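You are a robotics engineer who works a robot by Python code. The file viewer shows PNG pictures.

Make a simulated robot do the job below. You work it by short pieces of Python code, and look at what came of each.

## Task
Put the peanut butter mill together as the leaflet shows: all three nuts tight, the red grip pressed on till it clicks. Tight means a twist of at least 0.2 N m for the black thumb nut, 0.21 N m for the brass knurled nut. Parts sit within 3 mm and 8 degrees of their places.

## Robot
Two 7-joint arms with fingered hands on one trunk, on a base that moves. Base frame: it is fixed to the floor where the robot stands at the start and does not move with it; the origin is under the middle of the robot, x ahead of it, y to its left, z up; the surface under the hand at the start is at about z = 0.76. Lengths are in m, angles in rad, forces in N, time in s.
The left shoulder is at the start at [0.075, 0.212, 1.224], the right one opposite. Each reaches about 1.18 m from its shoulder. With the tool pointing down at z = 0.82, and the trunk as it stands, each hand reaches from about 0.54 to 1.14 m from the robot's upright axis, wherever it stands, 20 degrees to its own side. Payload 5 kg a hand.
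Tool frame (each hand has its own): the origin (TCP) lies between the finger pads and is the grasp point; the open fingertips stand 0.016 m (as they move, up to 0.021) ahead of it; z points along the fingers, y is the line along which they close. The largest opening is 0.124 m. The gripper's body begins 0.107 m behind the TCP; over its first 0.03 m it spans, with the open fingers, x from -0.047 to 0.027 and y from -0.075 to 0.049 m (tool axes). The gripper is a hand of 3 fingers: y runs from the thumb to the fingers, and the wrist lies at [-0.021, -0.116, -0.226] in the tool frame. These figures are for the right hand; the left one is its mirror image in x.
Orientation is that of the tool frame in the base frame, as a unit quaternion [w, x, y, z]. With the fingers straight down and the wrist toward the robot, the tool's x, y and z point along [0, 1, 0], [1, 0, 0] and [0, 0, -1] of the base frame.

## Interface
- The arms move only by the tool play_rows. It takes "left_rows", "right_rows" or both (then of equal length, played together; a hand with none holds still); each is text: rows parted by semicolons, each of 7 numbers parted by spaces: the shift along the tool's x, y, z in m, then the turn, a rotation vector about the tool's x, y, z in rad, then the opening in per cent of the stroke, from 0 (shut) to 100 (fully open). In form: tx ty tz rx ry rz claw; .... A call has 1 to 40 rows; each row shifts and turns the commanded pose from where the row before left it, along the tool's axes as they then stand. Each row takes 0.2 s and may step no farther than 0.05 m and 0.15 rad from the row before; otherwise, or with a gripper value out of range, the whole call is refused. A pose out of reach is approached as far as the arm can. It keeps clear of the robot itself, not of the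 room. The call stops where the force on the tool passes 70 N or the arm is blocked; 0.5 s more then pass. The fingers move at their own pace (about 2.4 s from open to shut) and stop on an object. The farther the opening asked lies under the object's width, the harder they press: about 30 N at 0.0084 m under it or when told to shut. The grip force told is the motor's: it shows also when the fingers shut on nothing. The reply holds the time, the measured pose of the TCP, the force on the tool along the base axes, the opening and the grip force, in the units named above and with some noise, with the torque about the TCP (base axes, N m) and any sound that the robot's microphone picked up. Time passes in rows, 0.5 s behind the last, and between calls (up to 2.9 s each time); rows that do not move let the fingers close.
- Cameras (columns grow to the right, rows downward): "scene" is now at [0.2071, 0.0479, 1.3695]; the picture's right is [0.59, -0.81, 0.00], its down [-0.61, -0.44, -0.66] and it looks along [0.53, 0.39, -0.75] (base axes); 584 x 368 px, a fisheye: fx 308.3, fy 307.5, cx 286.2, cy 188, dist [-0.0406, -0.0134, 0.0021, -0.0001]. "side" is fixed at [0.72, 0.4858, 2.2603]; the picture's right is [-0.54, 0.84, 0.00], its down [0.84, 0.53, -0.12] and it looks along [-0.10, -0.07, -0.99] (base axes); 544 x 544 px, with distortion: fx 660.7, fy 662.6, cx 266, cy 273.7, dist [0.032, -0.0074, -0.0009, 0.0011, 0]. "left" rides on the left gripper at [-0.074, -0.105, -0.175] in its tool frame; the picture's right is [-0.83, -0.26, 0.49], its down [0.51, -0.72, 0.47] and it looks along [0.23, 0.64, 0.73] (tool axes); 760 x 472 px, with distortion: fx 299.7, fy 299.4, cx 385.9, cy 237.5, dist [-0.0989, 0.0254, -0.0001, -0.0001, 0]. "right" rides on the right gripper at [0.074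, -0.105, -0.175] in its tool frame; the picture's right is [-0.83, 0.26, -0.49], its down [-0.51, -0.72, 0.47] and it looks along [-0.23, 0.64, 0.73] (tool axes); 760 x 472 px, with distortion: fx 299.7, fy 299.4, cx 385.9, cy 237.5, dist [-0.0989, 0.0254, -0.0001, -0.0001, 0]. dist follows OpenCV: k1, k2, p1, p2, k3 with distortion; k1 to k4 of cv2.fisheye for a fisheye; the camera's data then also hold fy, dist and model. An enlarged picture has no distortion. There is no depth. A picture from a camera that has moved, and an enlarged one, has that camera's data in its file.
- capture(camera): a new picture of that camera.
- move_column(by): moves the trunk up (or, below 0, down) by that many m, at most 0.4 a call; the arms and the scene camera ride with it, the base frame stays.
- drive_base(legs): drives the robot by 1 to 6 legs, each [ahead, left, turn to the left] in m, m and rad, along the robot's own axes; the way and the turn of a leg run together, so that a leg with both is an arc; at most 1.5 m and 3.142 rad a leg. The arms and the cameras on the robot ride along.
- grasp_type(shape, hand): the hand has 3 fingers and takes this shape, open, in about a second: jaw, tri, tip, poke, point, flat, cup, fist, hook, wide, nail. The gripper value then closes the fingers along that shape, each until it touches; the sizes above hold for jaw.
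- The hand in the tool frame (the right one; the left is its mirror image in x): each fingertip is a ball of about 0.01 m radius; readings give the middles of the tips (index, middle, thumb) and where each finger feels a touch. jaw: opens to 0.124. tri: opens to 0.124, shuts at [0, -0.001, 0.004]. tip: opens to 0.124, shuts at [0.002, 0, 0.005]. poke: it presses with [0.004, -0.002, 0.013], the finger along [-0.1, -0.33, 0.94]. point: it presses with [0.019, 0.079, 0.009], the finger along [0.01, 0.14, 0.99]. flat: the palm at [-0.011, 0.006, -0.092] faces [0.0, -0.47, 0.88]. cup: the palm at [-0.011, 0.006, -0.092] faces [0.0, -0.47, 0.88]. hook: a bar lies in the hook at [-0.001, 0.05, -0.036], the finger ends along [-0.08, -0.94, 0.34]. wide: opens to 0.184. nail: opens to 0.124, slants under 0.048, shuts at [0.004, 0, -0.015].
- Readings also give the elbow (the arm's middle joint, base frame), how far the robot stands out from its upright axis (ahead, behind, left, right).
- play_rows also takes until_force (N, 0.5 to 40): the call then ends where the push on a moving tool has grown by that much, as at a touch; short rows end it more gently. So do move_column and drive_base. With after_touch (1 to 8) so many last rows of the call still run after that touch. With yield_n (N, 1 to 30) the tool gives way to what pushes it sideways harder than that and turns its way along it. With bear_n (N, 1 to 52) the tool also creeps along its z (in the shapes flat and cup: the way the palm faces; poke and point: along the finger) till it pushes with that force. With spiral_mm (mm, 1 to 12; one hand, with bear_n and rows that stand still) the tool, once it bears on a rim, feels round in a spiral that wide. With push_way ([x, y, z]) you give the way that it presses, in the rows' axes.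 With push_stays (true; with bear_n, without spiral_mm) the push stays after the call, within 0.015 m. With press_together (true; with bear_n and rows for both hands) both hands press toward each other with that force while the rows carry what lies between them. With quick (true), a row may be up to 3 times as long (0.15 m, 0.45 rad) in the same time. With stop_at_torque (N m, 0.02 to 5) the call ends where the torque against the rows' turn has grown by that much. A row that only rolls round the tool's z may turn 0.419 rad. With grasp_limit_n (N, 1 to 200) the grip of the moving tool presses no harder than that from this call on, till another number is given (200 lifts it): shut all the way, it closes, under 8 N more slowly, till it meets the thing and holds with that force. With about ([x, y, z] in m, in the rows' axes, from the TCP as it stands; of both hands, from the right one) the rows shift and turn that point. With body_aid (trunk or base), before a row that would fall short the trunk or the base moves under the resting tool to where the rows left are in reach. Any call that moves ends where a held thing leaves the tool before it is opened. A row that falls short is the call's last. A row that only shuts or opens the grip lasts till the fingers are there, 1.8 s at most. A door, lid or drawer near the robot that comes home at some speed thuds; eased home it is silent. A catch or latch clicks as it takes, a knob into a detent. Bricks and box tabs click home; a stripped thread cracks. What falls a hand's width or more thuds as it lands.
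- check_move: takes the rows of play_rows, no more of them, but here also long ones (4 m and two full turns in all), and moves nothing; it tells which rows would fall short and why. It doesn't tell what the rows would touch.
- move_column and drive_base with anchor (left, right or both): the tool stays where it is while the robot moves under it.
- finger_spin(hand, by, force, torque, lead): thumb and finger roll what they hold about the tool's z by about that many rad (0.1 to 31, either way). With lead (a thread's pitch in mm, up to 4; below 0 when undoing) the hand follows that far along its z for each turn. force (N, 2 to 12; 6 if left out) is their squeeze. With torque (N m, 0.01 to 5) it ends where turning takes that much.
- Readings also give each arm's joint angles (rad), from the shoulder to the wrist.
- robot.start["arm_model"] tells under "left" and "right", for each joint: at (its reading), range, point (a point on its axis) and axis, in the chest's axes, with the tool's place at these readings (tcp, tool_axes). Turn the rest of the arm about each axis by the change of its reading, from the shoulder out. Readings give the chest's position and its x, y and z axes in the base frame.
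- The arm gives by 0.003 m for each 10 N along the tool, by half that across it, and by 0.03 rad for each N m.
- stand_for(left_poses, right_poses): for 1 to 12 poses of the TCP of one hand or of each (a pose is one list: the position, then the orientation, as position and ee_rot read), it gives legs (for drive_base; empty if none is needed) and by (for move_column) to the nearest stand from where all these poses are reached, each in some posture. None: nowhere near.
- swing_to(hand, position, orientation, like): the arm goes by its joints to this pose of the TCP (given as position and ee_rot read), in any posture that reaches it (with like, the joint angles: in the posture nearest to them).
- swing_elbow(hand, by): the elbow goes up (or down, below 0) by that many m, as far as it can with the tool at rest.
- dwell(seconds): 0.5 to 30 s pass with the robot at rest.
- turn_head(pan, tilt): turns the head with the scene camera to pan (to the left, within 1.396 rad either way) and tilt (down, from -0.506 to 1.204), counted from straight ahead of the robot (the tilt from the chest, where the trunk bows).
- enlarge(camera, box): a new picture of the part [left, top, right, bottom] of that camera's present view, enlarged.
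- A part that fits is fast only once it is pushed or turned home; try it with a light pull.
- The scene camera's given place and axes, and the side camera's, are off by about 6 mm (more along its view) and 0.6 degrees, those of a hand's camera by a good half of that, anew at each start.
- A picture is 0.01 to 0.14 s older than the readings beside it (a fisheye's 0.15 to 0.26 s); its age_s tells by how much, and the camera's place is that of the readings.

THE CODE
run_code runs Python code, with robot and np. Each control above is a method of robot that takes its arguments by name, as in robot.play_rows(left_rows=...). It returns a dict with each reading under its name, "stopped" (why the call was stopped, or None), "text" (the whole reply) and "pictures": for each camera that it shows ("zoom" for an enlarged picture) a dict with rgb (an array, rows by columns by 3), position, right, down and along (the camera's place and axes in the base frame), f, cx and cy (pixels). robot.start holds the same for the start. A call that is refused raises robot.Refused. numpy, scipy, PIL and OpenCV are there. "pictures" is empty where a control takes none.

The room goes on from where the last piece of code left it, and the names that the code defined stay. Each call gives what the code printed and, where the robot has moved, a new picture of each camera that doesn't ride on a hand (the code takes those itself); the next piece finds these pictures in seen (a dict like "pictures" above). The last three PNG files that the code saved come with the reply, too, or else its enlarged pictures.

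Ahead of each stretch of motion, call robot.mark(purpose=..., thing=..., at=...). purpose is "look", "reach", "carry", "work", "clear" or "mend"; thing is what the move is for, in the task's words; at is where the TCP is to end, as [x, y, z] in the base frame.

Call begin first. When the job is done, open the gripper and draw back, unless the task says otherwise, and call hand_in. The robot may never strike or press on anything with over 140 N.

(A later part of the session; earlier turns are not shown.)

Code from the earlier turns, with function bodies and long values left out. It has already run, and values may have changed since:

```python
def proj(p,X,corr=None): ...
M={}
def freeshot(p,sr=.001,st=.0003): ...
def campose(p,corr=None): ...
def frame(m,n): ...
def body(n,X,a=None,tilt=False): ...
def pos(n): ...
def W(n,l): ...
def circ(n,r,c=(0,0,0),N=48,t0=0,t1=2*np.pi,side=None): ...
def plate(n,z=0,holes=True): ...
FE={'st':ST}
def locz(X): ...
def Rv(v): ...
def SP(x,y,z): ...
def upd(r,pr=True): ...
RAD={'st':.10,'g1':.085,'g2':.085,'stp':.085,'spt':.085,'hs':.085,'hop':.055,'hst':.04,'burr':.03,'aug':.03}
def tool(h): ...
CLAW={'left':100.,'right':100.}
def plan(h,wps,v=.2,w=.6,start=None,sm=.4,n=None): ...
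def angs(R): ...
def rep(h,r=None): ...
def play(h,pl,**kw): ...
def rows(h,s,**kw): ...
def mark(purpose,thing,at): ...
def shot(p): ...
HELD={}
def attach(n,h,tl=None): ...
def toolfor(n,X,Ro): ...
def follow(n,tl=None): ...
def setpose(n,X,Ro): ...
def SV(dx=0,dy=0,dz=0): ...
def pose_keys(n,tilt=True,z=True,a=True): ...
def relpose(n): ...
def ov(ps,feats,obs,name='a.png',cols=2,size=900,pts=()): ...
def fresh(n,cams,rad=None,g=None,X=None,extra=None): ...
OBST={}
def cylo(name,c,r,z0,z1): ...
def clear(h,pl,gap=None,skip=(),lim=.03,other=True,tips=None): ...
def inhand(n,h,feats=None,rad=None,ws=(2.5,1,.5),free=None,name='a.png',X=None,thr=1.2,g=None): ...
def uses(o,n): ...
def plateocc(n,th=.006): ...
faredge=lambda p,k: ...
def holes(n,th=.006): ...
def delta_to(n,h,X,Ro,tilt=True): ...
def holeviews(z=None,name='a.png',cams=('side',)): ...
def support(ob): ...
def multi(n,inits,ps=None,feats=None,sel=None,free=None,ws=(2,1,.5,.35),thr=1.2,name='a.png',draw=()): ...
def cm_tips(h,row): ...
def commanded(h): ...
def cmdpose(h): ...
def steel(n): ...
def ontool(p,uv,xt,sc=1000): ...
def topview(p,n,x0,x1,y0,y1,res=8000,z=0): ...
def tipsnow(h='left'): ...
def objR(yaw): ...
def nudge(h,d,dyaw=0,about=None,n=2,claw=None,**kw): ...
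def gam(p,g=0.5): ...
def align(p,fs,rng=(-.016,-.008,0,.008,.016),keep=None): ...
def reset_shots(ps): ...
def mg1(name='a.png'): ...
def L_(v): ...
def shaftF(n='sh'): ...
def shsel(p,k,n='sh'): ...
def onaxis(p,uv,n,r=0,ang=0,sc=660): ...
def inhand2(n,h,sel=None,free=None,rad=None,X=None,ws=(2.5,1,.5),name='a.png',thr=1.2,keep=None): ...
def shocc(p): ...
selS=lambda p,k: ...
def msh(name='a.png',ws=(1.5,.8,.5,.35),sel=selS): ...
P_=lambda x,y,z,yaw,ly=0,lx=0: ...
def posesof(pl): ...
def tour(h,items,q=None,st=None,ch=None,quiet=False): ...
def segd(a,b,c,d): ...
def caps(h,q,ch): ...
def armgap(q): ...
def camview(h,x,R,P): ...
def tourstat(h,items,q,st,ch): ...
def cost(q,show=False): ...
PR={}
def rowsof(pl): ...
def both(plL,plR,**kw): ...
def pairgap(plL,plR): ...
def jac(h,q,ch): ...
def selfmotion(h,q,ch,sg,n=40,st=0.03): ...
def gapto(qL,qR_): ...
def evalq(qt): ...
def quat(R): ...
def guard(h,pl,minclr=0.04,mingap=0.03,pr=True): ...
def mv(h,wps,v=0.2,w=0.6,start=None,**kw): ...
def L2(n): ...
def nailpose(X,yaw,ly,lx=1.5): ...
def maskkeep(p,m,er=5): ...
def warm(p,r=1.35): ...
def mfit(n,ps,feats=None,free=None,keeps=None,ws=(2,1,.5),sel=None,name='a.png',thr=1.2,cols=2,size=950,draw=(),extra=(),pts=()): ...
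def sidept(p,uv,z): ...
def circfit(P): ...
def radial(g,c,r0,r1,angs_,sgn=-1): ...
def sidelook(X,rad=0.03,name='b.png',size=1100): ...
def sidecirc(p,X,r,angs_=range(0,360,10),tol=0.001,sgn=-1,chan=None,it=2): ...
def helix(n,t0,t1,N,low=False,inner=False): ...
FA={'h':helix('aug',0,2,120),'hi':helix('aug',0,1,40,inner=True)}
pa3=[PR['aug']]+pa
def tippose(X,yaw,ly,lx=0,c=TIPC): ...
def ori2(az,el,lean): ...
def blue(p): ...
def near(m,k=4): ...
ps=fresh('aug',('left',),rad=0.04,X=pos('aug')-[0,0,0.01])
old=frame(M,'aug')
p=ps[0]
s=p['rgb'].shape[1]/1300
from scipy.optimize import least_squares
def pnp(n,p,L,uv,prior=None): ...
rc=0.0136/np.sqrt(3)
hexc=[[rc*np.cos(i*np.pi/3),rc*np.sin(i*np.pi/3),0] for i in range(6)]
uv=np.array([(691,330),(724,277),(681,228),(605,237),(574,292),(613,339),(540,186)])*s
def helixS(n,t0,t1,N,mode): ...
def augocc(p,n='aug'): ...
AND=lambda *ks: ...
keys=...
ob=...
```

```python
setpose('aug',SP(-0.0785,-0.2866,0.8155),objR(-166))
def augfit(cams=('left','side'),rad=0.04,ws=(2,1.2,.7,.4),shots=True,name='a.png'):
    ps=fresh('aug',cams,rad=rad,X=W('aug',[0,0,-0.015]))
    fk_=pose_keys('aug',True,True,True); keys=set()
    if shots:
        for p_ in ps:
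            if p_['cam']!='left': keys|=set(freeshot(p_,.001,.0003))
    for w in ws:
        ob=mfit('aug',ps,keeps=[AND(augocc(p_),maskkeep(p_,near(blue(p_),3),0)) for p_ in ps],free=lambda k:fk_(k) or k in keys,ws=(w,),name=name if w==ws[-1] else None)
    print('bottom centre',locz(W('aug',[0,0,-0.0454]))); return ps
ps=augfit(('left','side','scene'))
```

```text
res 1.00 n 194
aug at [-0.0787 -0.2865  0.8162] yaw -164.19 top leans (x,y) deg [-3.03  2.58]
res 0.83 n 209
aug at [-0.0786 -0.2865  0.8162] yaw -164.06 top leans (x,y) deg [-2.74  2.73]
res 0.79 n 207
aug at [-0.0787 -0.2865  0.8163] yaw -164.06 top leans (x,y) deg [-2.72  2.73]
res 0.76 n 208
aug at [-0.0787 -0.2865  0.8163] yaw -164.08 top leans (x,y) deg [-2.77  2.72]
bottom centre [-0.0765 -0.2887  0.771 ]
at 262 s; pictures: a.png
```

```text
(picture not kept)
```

```python
attach('aug','left'); OBST.pop('aug',None)
Xa,Ra=toolfor('aug',SP(0.0005,-0.0002,1.0216+0.0454+0.011),objR(-154.5)); print(locz(Xa),angs(Ra))
x,R=tool('left')
wps=[(x+[0,0,0.06],R),(SP(-0.065,-0.13,1.02),Ra),(Xa+SV(-0.02,-0.035,0.014),Ra),(Xa+[0,0,0.009],Ra),(Xa,Ra,{'v':0.02})]
pl=plan('left',wps,v=0.13,w=0.4,start=cmdpose('left'))
guard('left',pl); clear('left',pl)
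def trace(n,pl,l):
    h_,Rr,t_=HELD[n]
    for Xi,Qi,c in pl[1]:
        o=locz(Xi+Qi@(t_+Rr@np.array(l,float))); print(o.round(3), 'r %.3f'%np.hypot(*o[:2]), end=' | ')
    print()
trace('aug',pl,[0,0,-0.0454])
```

```text
[-0.0003  0.0005  1.0608] [ 3.6679 27.3519  9.7457]
guard: rows 22 clr [0.129 0.315 0.114] armgap 0.196 margin 0.37(j4) err 0.0000 q [ 1.05  0.96 -0.22  1.98  0.87 -1.26  0.95]
clear: shaft 23.1 mm (row 22), table 22.6 mm (row 1), hop 24.3 mm (row 1)
[-0.075 -0.29   0.779] r 0.299 | [-0.076 -0.289  0.798] r 0.299 | [-0.076 -0.287  0.822] r 0.297 | [-0.076 -0.276  0.843] r 0.287 | [-0.074 -0.259  0.861] r 0.270 | [-0.073 -0.242  0.879] r 0.252 | [-0.071 -0.224  0.897] r 0.235 | [-0.07  -0.206  0.915] r 0.218 | [-0.069 -0.189  0.933] r 0.201 | [-0.067 -0.171  0.951] r 0.184 | [-0.066 -0.153  0.969] r 0.167 | [-0.064 -0.135  0.986] r 0.150 | [-0.057 -0.116  1.   ] r 0.130 | [-0.048 -0.096  1.012] r 0.107 | [-0.039 -0.076  1.023] r 0.085 | [-0.029 -0.056  1.035] r 0.063 | [-0.019 -0.035  1.043] r 0.040 | [-0.008 -0.015  1.044] r 0.017 | [-0.001 -0.003  1.04 ] r 0.003 | [ 0.001 -0.     1.036] r 0.001 | [ 0.001 -0.     1.034] r 0.001 | [ 0.    -0.     1.033] r 0.001 |
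at 262 s; pictures: scene, side
```

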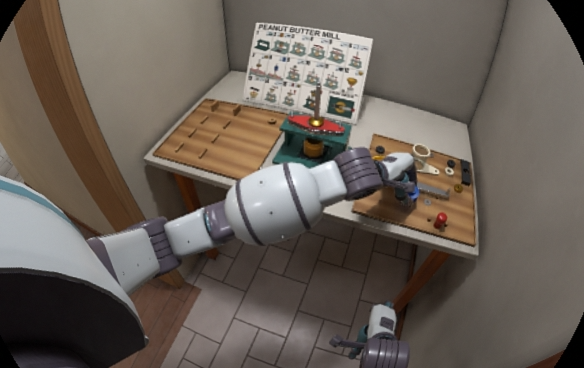

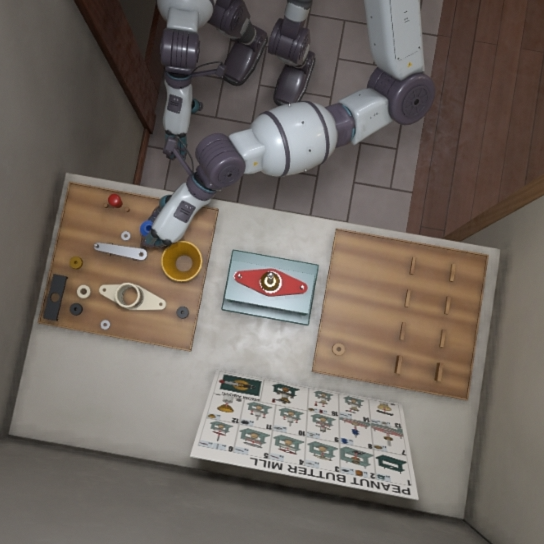

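```python
mark('carry','blue auger',SP(0,0,0.927))
r=play('left',pl)
follow('aug'); relpose('aug')
ps=augfit(('left','side','scene'),rad=0.045)
```

```text
left t 266.6 at [-0.0022  0.0015  1.0576] ang [ 4.   27.41  9.7 ] F [ 0.3 -0.7 -1.4] T [ 0.   -0.02  0.04] gap 0.0298 grip 9.5
   tips [[-0.0017, 0.0218, 0.0034], [0.0126, -0.0027, -0.0706], [-0.0003, -0.0224, 0.0022]] q [1.042, 0.962, -0.208, 1.986, 0.869, -1.257, 0.96] elb [-0.44  0.37  1.  ] clr [0.13  0.573 0.272]
   ! left_touch: [[-0.0019, 0.0201, -0.0001], -, [-0.0005, -0.0174, -0.0018]]
   ! left joints allow a turn about the tool's z of: [3.665, -2.094]
   ! stops so far: 1
aug at [-0.0014  0.0009  1.0748] yaw -154.17 top leans (x,y) deg [0.04 0.06]
res 1.42 n 287
aug at [-0.0011  0.0007  1.0749] yaw -155.89 top leans (x,y) deg [ 0.03 -0.6 ]
res 1.42 n 351
aug at [-0.001   0.0007  1.0748] yaw -154.85 top leans (x,y) deg [ 0.   -0.54]
res 1.37 n 348
aug at [-0.001   0.0007  1.0748] yaw -155.22 top leans (x,y) deg [-0.01 -0.48]
res 1.31 n 344
aug at [-0.001   0.0007  1.0747] yaw -154.63 top leans (x,y) deg [ 0.01 -0.47]
bottom centre [-0.001   0.0011  1.0293]
at 267 s; pictures: scene, side, a.png
```

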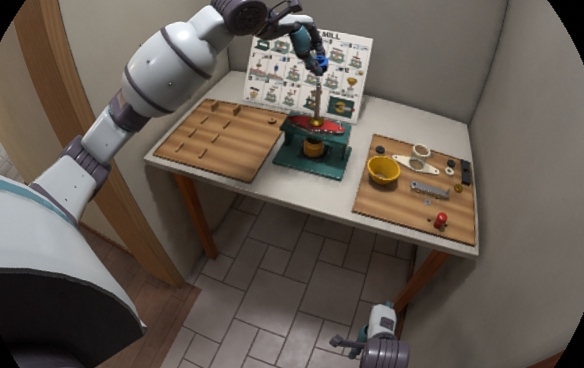

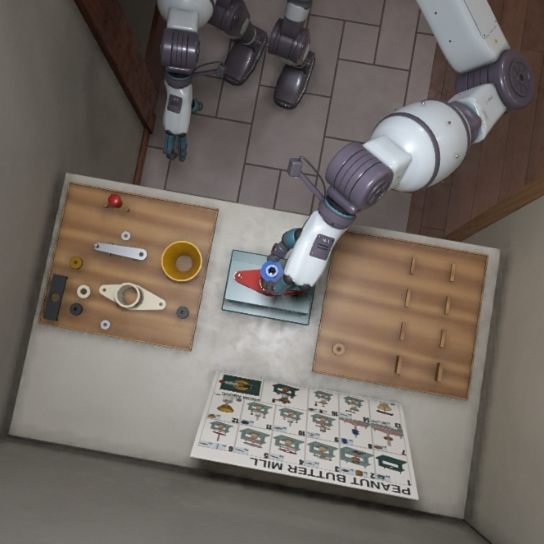

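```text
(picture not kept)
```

```python
p=sidelook(pos('aug'),0.025); reset_shots([p])
a=sidecirc(p,pos('aug'),0.0111,range(0,360,10),0.0015); print(a)
b=sidecirc(p,SP(0,-0.0004,1.0215),0.002,range(80,260,12),0.0008); print(b)
bot=locz(W('aug',[0,0,-0.0454]))-L2('aug')+a[0]; print('bottom',bot,'tip - bottom',(b[0]-bot)*1000)
```

```text
(array([-0.0008,  0.0016,  1.0747]), np.float64(0.010971100350745718), 1.4576529025421042e-05)
(array([-0.    , -0.0003,  1.0215]), np.float64(0.0020151964593422243), 1.723250189019097e-05)
bottom [-0.0008  0.002   1.0293] tip - bottom [ 0.735  -2.2882 -7.8483]
at 267 s; pictures: b.png
```

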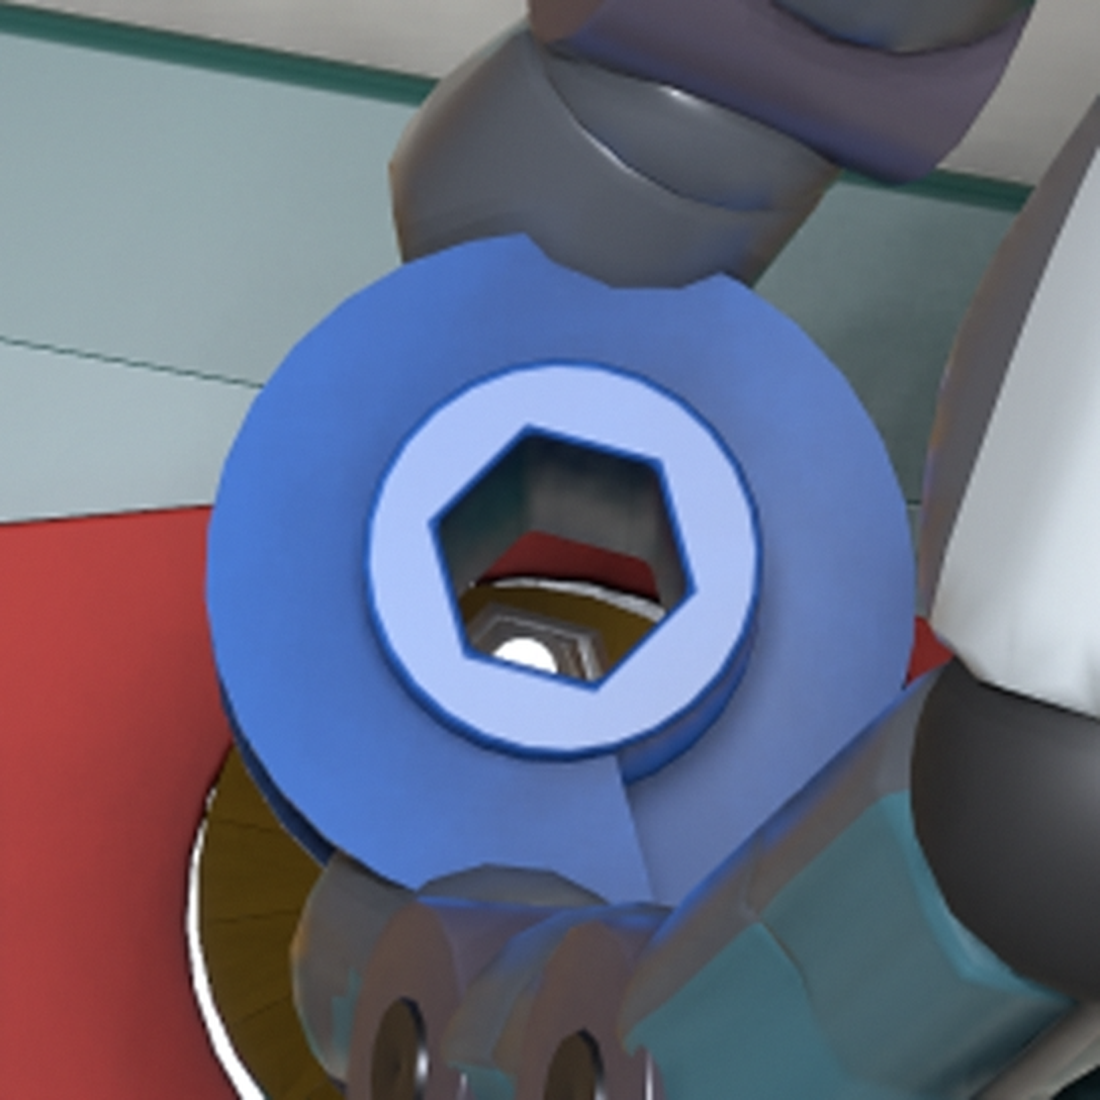

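```python
attach('aug','left')
rw=nudge('left',(0.0007,-0.0023,-0.003),n=2)+nudge('left',(0,0,-0.0205),n=5)
r=rows('left',';'.join(rw),until_force=2.5)
follow('aug')
p=sidelook(pos('aug'),0.025)
a=sidecirc(p,pos('aug'),0.0111,range(0,360,10),0.0015); print(a)
b=sidecirc(p,SP(0,-0.0004,1.0215),0.002,range(60,300,12),0.0008); print(b)
bot=locz(W('aug',[0,0,-0.0454]))-L2('aug')+a[0]; print('bottom',bot,'tip - bottom',(b[0]-bot)*1000)
```

```text
left t 268.6 at [-0.0033  0.0011  1.0351] ang [ 4.05 27.49  9.74] F [ 0.9  0.1 -0.4] T [0.   0.   0.03] gap 0.0298 grip 9.9
   tips [[-0.0017, 0.0218, 0.0034], [0.0126, -0.0027, -0.0706], [-0.0003, -0.0224, 0.0022]] q [0.998, 0.955, -0.208, 1.984, 0.846, -1.22, 0.958] elb [-0.45  0.37  0.99] clr [0.134 0.571 0.258]
   ! left_touch: [[-0.0018, 0.0199, 0.0004], -, [-0.001, -0.0185, -0.0026]]
   ! left joints allow a turn about the tool's z of: [3.665, -2.094]
   ! stops so far: 1
(array([-0.0002,  0.0003,  1.0522]), np.float64(0.010973846519483724), 1.3848448032193168e-05)
(array([-0.    , -0.0003,  1.0215]), np.float64(0.0020170798010488763), 1.2046980558218999e-05)
bottom [-0.0002  0.0006  1.0068] tip - bottom [ 0.146  -0.9646 14.6532]
at 269 s; pictures: scene, side, b.png
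```

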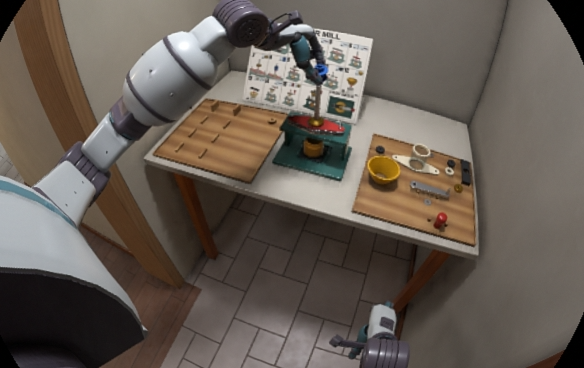

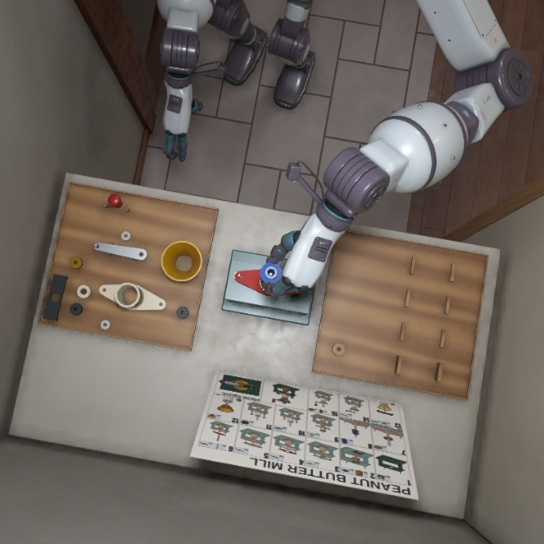

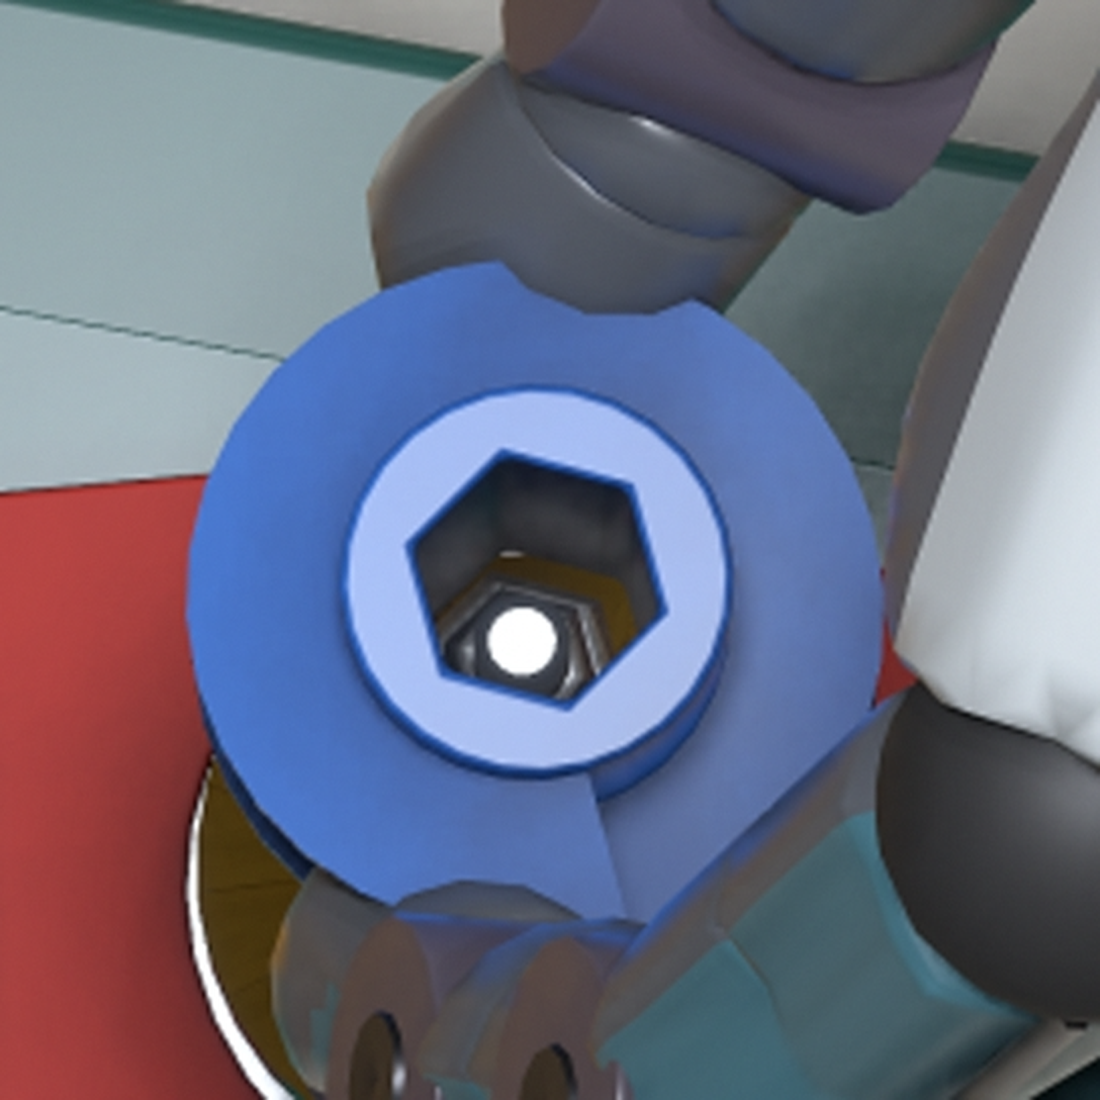

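```python
rw=nudge('left',(0.0001,-0.0009,-0.001),n=1)+nudge('left',(0,0,-0.009),n=4)+nudge('left',(0,0,-0.05),n=10)
r=rows('left',';'.join(rw),until_force=2.5)
follow('aug')
p=sidelook(pos('aug'),0.025)
a=sidecirc(p,pos('aug'),0.0111,[t for t in range(0,360,10) if not 150<t<210],0.0015); print(a)
b=sidecirc(p,SP(0,-0.0004,1.0215),0.002,range(0,360,12),0.0018); print(b)
```

```text
left t 272.0 at [-0.0008 -0.0007  0.975 ] ang [ 3.97 27.43  9.77] F [0.  0.3 0. ] T [-0.01  0.    0.  ] gap 0.0298 grip 9.8
   tips [[-0.0017, 0.0218, 0.0034], [0.0126, -0.0027, -0.0706], [-0.0007, -0.0232, 0.0027]] q [0.897, 0.932, -0.209, 1.967, 0.784, -1.126, 0.951] elb [-0.47  0.37  0.97] clr [0.143 0.57  0.226]
   ! left_touch: [[-0.002, 0.0198, -0.0003], -, [-0.0009, -0.0181, -0.002]]
   ! left joints allow a turn about the tool's z of: [3.665, -2.094]
   ! stops so far: 1
(array([ 0.0002, -0.0018,  0.9921]), np.float64(0.010957807930815699), 1.3136149248999213e-05)
(array([ 0.0002, -0.0017,  1.0215]), np.float64(0.002006895087610229), 1.1647713236870594e-05)
at 272 s; pictures: scene, side, b.png
```

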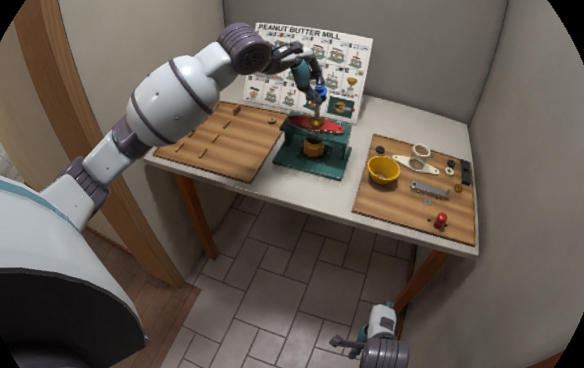

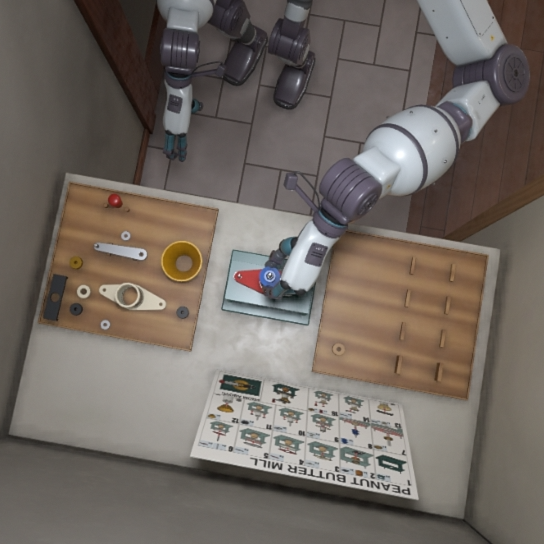

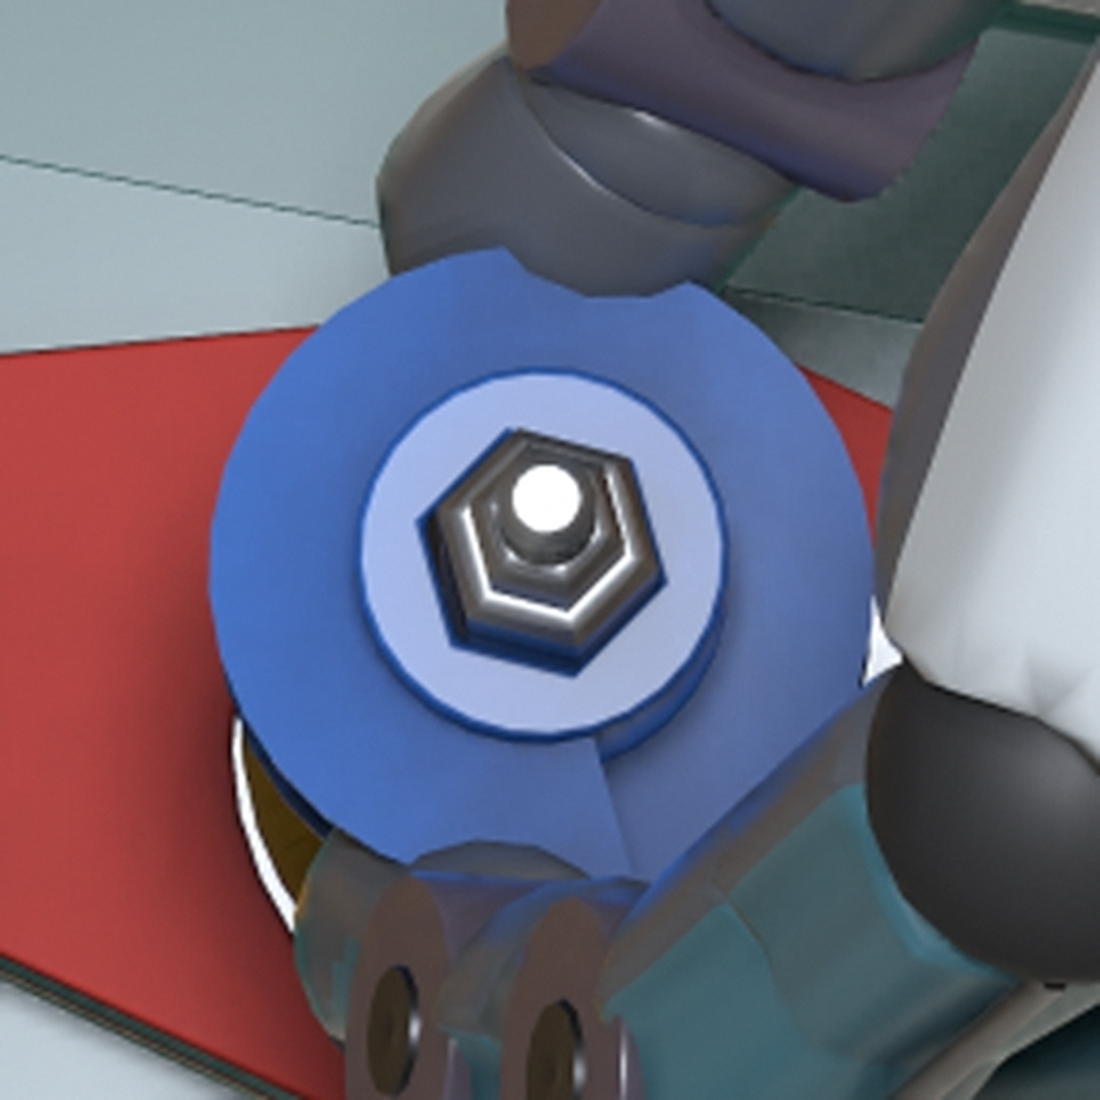

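```python
rw=nudge('left',(-0.0002,0.0012,-0.015),n=3)+nudge('left',(0,0,-0.027),n=6)+nudge('left',(0,0,-0.011),n=7)
r=rows('left',';'.join(rw),until_force=2.5)
follow('aug'); relpose('aug')
ps=augfit(('left','side','scene'),rad=0.045,ws=(1.5,.7,.4))
```

```text
left t 275.6 at [-0.0029  0.0005  0.9273] ang [ 3.92 27.39  9.82] F [ 0.8 -0.4  0.9] T [-0.04 -0.01 -0.01] gap 0.0294 grip 10.2
   tips [[-0.0017, 0.0218, 0.0034], [0.0126, -0.0027, -0.0706], [-0.0002, -0.0233, 0.003]] q [0.831, 0.92, -0.22, 1.946, 0.742, -1.047, 0.948] elb [-0.49  0.37  0.95] clr [0.149 0.57  0.205]
   ! left_touch: [[-0.0027, 0.02, -0.0001], -, [-0.0007, -0.0177, -0.0009]]
   ! left joints allow a turn about the tool's z of: [3.665, -2.094]
   ! stops so far: 1
   ! stopped in row 15 (left hand): the force on the tool changed by as much as was asked; the commanded pose now lies on the row's line, as far along as the tool got
aug at [-0.0017 -0.0003  0.9444] yaw -154.71 top leans (x,y) deg [-0.11 -0.49]
res 1.27 n 286
aug at [-0.0019 -0.0003  0.9447] yaw -155.28 top leans (x,y) deg [ 0.27 -0.78]
res 0.96 n 291
aug at [-0.0019 -0.0003  0.9447] yaw -155.20 top leans (x,y) deg [ 0.17 -0.8 ]
res 0.97 n 285
aug at [-0.0018 -0.0003  0.9446] yaw -154.23 top leans (x,y) deg [-0.04 -0.66]
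bottom centre [-0.0018  0.0002  0.8992]
at 276 s; pictures: scene, side, a.png
```

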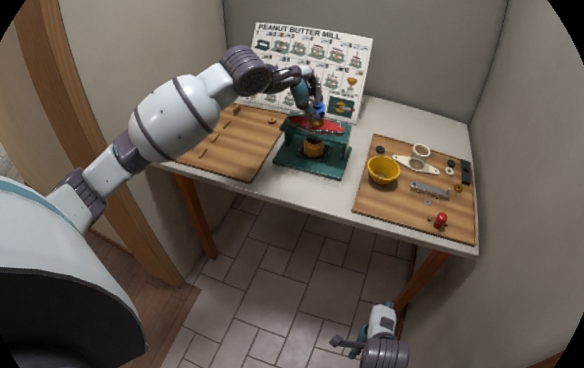

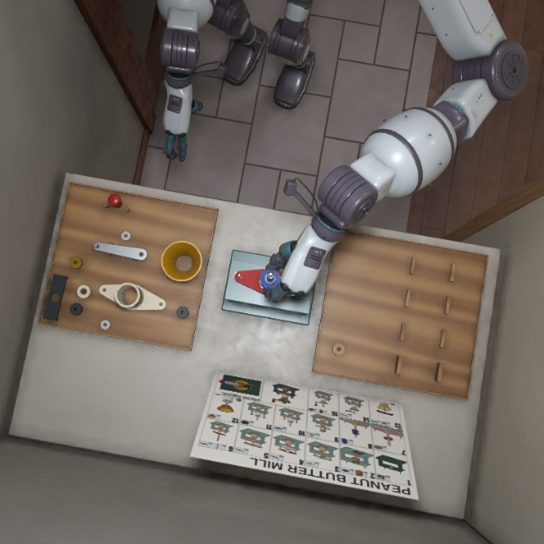

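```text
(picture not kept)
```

```python
setpose('aug',SP(0,-0.0005,0.9444),objR(-154.5))
print(FE['hs'].keys(), FE['hst'].keys(), {k:round(float(v),4) for k,v in M.items() if k.startswith(('hs.','hst.','C.','g1.','st.'))})
print(FE['C'].keys())
ph=fresh('hs',('side',),rad=0.085,X=pos('hs')+[0,0,0.02])
print(PR.keys())
ov([PR['hs']]+ph,list(FE['hs'].values())+list(FE['hst'].values()),[],'a.png',2,950)
```

```text
dict_keys(['e0', 'e1', 'e2', 'e3', 'hL', 'hR']) dict_keys(['ro', 'ri']) {'st.x': 0.5967, 'st.y': 0.4134, 'st.z': 0.8672, 'st.a': 0.4021, 'st.sy': 0.066, 'st.sh': 0.04, 'st.sr': 0.0029, 'st.hr': 0.0225, 'st.x0': -0.0339, 'st.x1': 0.0498, 'st.hy': 0.0897, 'st.th': 0.01, 'g1.x': 0.5966, 'g1.y': 0.414, 'g1.z': 0.8849, 'g1.a': 0.4046, 'hs.x': 0.7855, 'hs.y': 0.1658, 'hs.z': 0.7712, 'hs.a': 0.332, 'hst.x': 0.7856, 'hst.y': 0.1658, 'hst.z': 0.8289, 'hst.ro': 0.0269, 'hst.ri': 0.0224, 'C.x': 0.5969, 'C.y': 0.4128, 'C.z': 0.8822, 'C.a': 0.4024, 'C.rx': -0.0003, 'C.ry': -0.0021, 'g1.rx': -0.0015, 'g1.ry': -0.0022}
dict_keys(['e0', 'e1', 'e2', 'e3', 'hL', 'hR', 'c', 'p0', 'p1', 'p2', 'p3', 'p4', 'p5', 'p6', 'p7', 'p8', 'p9'])
dict_keys(['burr', 'aug', 'hop', 'hs', 'nutA', 'nutB', 'washA', 'washB', 'bush', 'bnut', 'bridge', 'crank', 'grip'])
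at 276 s; pictures: a.png
```

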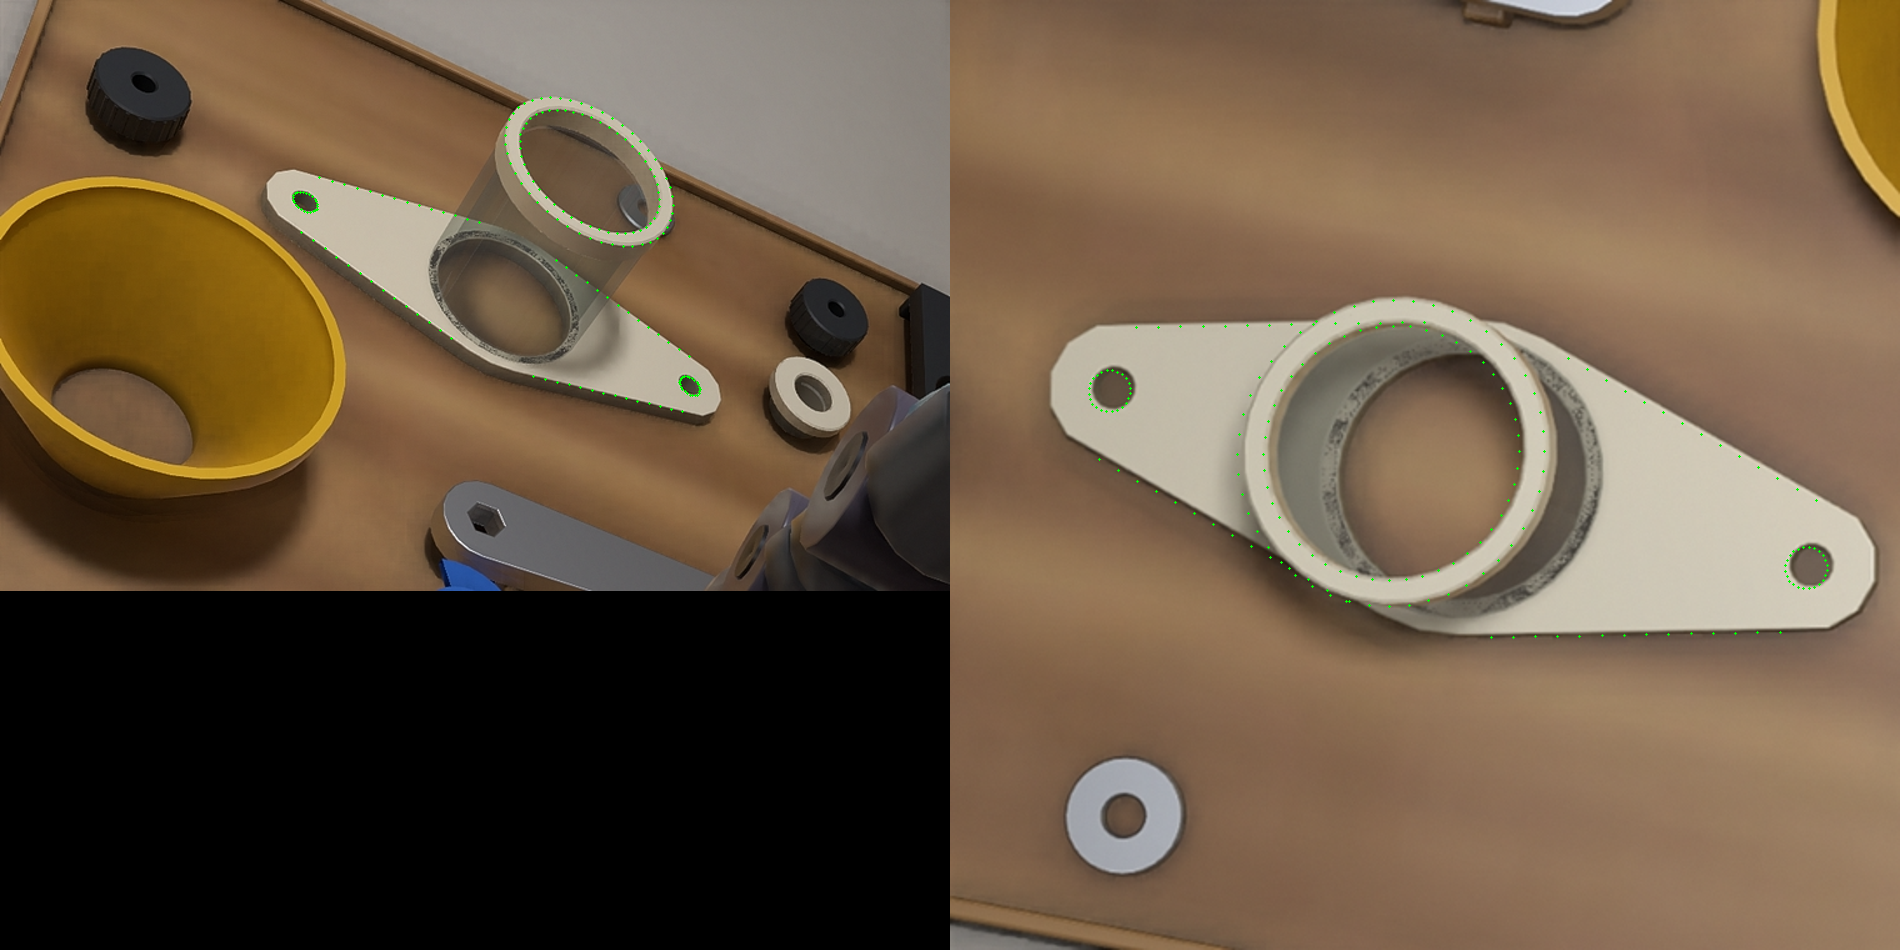

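```python
body('ho',pos('hs'),M['hs.a'],True); M['ho.H']=0.0577; M['ho.ro']=0.0269; M['ho.ri']=0.0224; RAD['ho']=0.09
FE['ho']=plate('ho'); FE['ho']['ro']=circ('ho','ho.ro',(0,0,'ho.H'),60); FE['ho']['ri']=circ('ho','ho.ri',(0,0,'ho.H'),60)
def tubeocc(p,n='ho'):
    R_,o_=frame(M,n); C=(campose(p)[1]-o_)@R_
    def k(uv,X):
        l=(X-o_)@R_; ok=np.ones(len(X),bool)
        for z in np.arange(0.002,0.06,0.003):
            t=(z-C[2])/(l[:,2]-C[2]); q=C+(l-C)*t[:,None]; ok&=~((l[:,2]<0.01)&(np.hypot(q[:,0],q[:,1])<0.029))
        return ok
    return k
ph=[PR['hs']]+fresh('ho',('side',),rad=0.085,X=pos('ho')+[0,0,0.02])
keys=set(['ho.'+k for k in('x','y','a','H','ro','ri')])|set(freeshot(ph[0],.002,.0005))
ob=mfit('ho',ph,keeps=[tubeocc(p_) for p_ in ph],free=lambda k:k in keys,ws=(1.2,.7,.4),sel=faredge)
print({k:round(float(v),5) for k,v in M.items() if k.startswith(('ho.','pl.'))})
JAWC=np.array([0.002,0,0.004])
yh=np.degrees(M['ho.a']-M['st.a'])
Rg=ori2(yh,0,26); Xg=pos('ho')+[0,0,M['ho.H']-0.021]-Rg@JAWC; print(locz(Xg))
x,R=tool('left')
wps=[(x-R[:,2]*0.045,R),(SP(-0.005,0.025,1.045),ori2(2,7,27)),(SP(0.025,-0.08,1.04),ori2(0,3,26)),(Xg+SV(-0.005,0.04,0.12),Rg)]
pl=plan('left',wps,v=0.15,w=0.5,start=cmdpose('left'))
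guard('left',pl); clear('left',pl,gap=0.062)
o=tour('left',[('pre',(pl[1][-1][0],Rg)),('grasp',(Xg,Rg)),('up',(Xg+[0,0,.08],Rg)),('via',(SP(0.03,-0.15,1.06),ori2(0,0,26))),('top',(SP(0,0,1.085),ori2(0,0,26))),('seat',(SP(0,0,0.93),ori2(0,0,26)))])
```

```text
res 0.49 n 397
ho at [ 0.076  -0.3012  0.7712] yaw -4.03 top leans (x,y) deg [0. 0.]
{'pl.hr': 0.0038, 'pl.w1': 0.02676, 'pl.w2': 0.01199, 'ho.x': 0.78457, 'ho.y': 0.16599, 'ho.z': 0.7712, 'ho.a': 0.33177, 'ho.rx': 0.0, 'ho.ry': 0.0, 'ho.H': 0.05761, 'ho.ro': 0.02691, 'ho.ri': 0.02246}
[ 0.076  -0.3012  0.8123]
guard: rows 17 clr [0.121 0.323 0.17 ] armgap 0.331 margin 0.54(j4) err 0.0000 q [ 1.34  0.5  -0.61  1.55  0.68 -1.25  0.91]
clear: shaft 16.5 mm (row 2), burr 23.3 mm (row 1)
pre        q [ 1.32  0.47 -0.57  1.55  0.66 -1.27  0.88] mg 0.57(j4) err 0.0000 elb [-0.33  0.14  0.95] wr [-0.04 -0.14  1.13] clr [0.15 0.32 0.16]
grasp      q [ 1.24  0.39 -0.62  1.4   0.57 -1.08  0.87] mg 0.74(j6) err 0.0000 elb [-0.36  0.11  0.91] wr [-0.03 -0.18  1.01] clr [0.31 0.28 0.09]
up         q [ 1.31  0.4  -0.6   1.47  0.6  -1.21  0.89] mg 0.79(j2) err 0.0000 elb [-0.34  0.11  0.94] wr [-0.03 -0.18  1.09] clr [0.34 0.28 0.1 ]
via        q [ 1.35  0.65 -0.43  1.78  0.79 -1.5   0.95] mg 0.50(j6) err 0.0000 elb [-0.34  0.22  0.99] wr [-0.09 -0.03  1.25] clr [0.23 0.29 0.15]
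top        q [ 1.2   0.88 -0.22  1.86  1.01 -1.49  0.84] mg 0.50(j6) err 0.0000 elb [-0.4   0.33  1.01] wr [-0.12  0.12  1.28] clr [0.14 0.43 0.22]
seat       q [ 0.94  0.86 -0.21  1.84  0.91 -1.25  0.79] mg 0.53(j6) err 0.0000 elb [-0.46  0.34  0.95] wr [-0.12  0.12  1.12] clr [0.14 0.58 0.2 ]
at 276 s; pictures: scene, side, a.png
```

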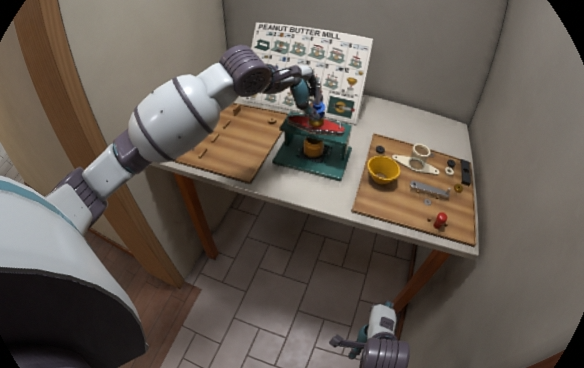

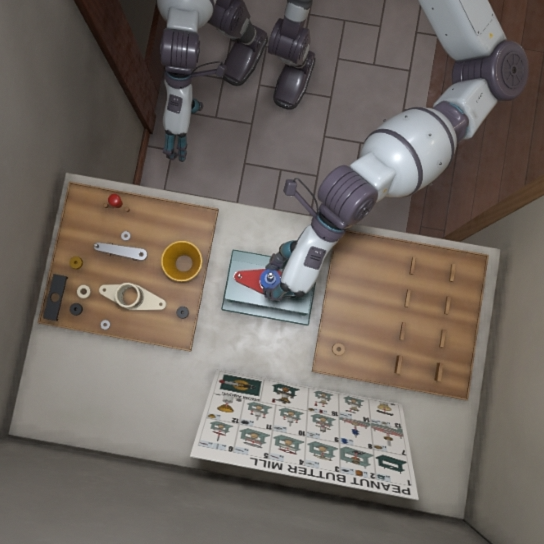

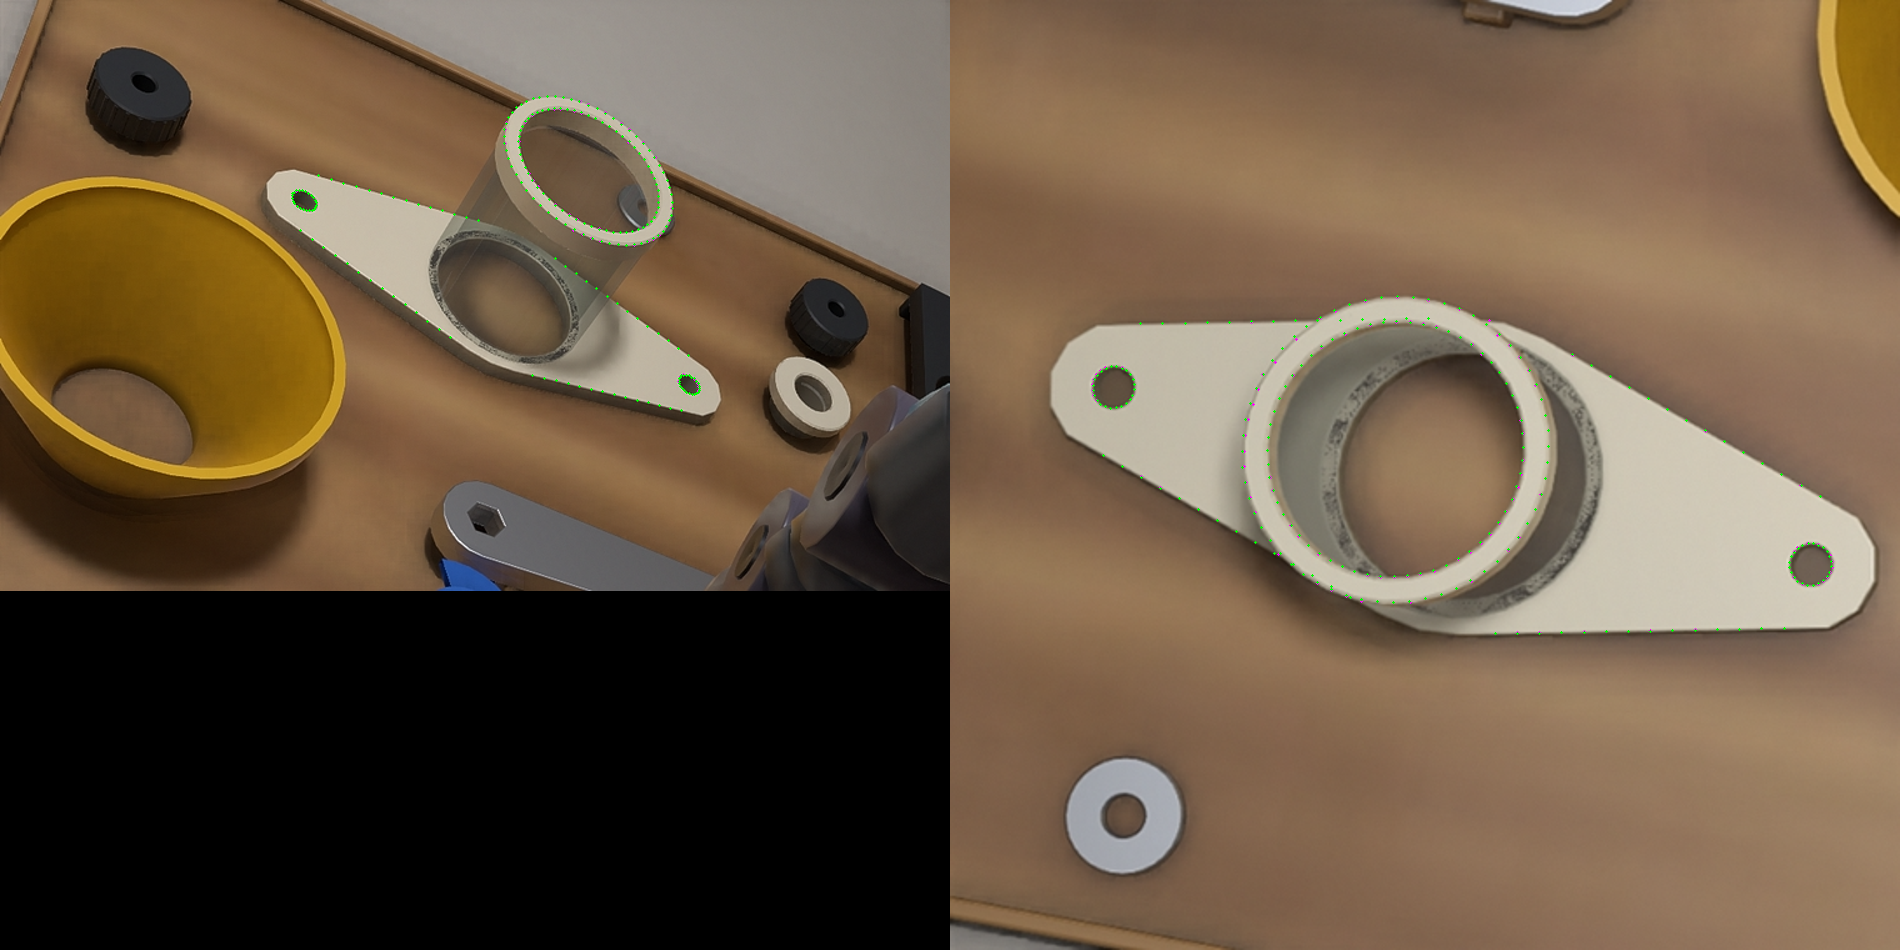

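```python
mark('clear','blue auger',SP(-0.005,0.025,1.045))
r=rows('left','0 0 0 0 0 0 50'); CLAW['left']=50
HELD.pop('aug',None)
pl=plan('left',wps,v=0.15,w=0.5,start=cmdpose('left'))
guard('left',pl)
mark('reach','housing',Xg)
r=play('left',pl)
r=robot.grasp_type(shape='jaw',hand='left'); upd(r,False); CLAW['left']=100; rep('left')
cylo('aug',(0,0),0.0205,0.885,0.9445)
ps=fresh('ho',('left',),rad=0.085,X=pos('ho')+[0,0,0.02])
pb=fresh('aug',('scene',),rad=0.04)
ov(ps+pb,list(FE['ho'].values())+list(FE['aug'].values())+list(FE['bu'].values()),[],'a.png',2,950)
```

```text
left t 277.4 at [-0.0029  0.0005  0.927 ] ang [ 3.91 27.38  9.81] F [ 0.4 -0.8 -0.4] T [ 0.01 -0.    0.  ] gap 0.0618 grip 0.0
   tips [[0.0002, 0.0401, 0.0048], [0.0129, -0.0037, -0.0568], [0.0003, -0.0426, 0.0027]] q [0.831, 0.92, -0.22, 1.946, 0.742, -1.047, 0.948] elb [-0.49  0.37  0.95] clr [0.149 0.57  0.205]
   ! left_mean force: [0.08, 0.06, 0.24]
   ! right_mean force: [-0.02, 0.12, 0.11]
   ! left joints allow a turn about the tool's z of: [3.665, -2.094]
   ! stops so far: 1
guard: rows 17 clr [0.121 0.323 0.17 ] armgap 0.331 margin 0.54(j4) err 0.0000 q [ 1.34  0.5  -0.61  1.55  0.68 -1.25  0.91]
left t 281.2 at [ 0.0704 -0.2614  0.9331] ang [-4.1  26.09  0.08] F [-1.  -0.5 -0.2] T [ 0.02 -0.01 -0.01] gap 0.0621 grip 0.0
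   tips [[0.0002, 0.0401, 0.0048], [0.0129, -0.0037, -0.0568], [0.0003, -0.0426, 0.0027]] q [1.337, 0.489, -0.595, 1.552, 0.677, -1.262, 0.908] elb [-0.33  0.15  0.96] clr [0.303 0.322 0.169]
   ! left joints allow a turn about the tool's z of: [2.443, -2.618]
   ! stops so far: 1
left t 282.1 at [ 0.0705 -0.2612  0.9332] ang [-4.08 26.11  0.15] F [ 0.5  0.7 -0.2] T [-0.03  0.01  0.01] gap 0.1143 grip 0.0
   tips [[-0.0071, 0.0703, 0.0039], [0.0169, 0.0669, 0.0048], [-0.0001, -0.0707, 0.0014]] q [1.337, 0.49, -0.595, 1.552, 0.675, -1.26, 0.908] elb [-0.33  0.15  0.96] clr [0.303 0.323 0.169]
at 283 s; pictures: scene, side, a.png
```

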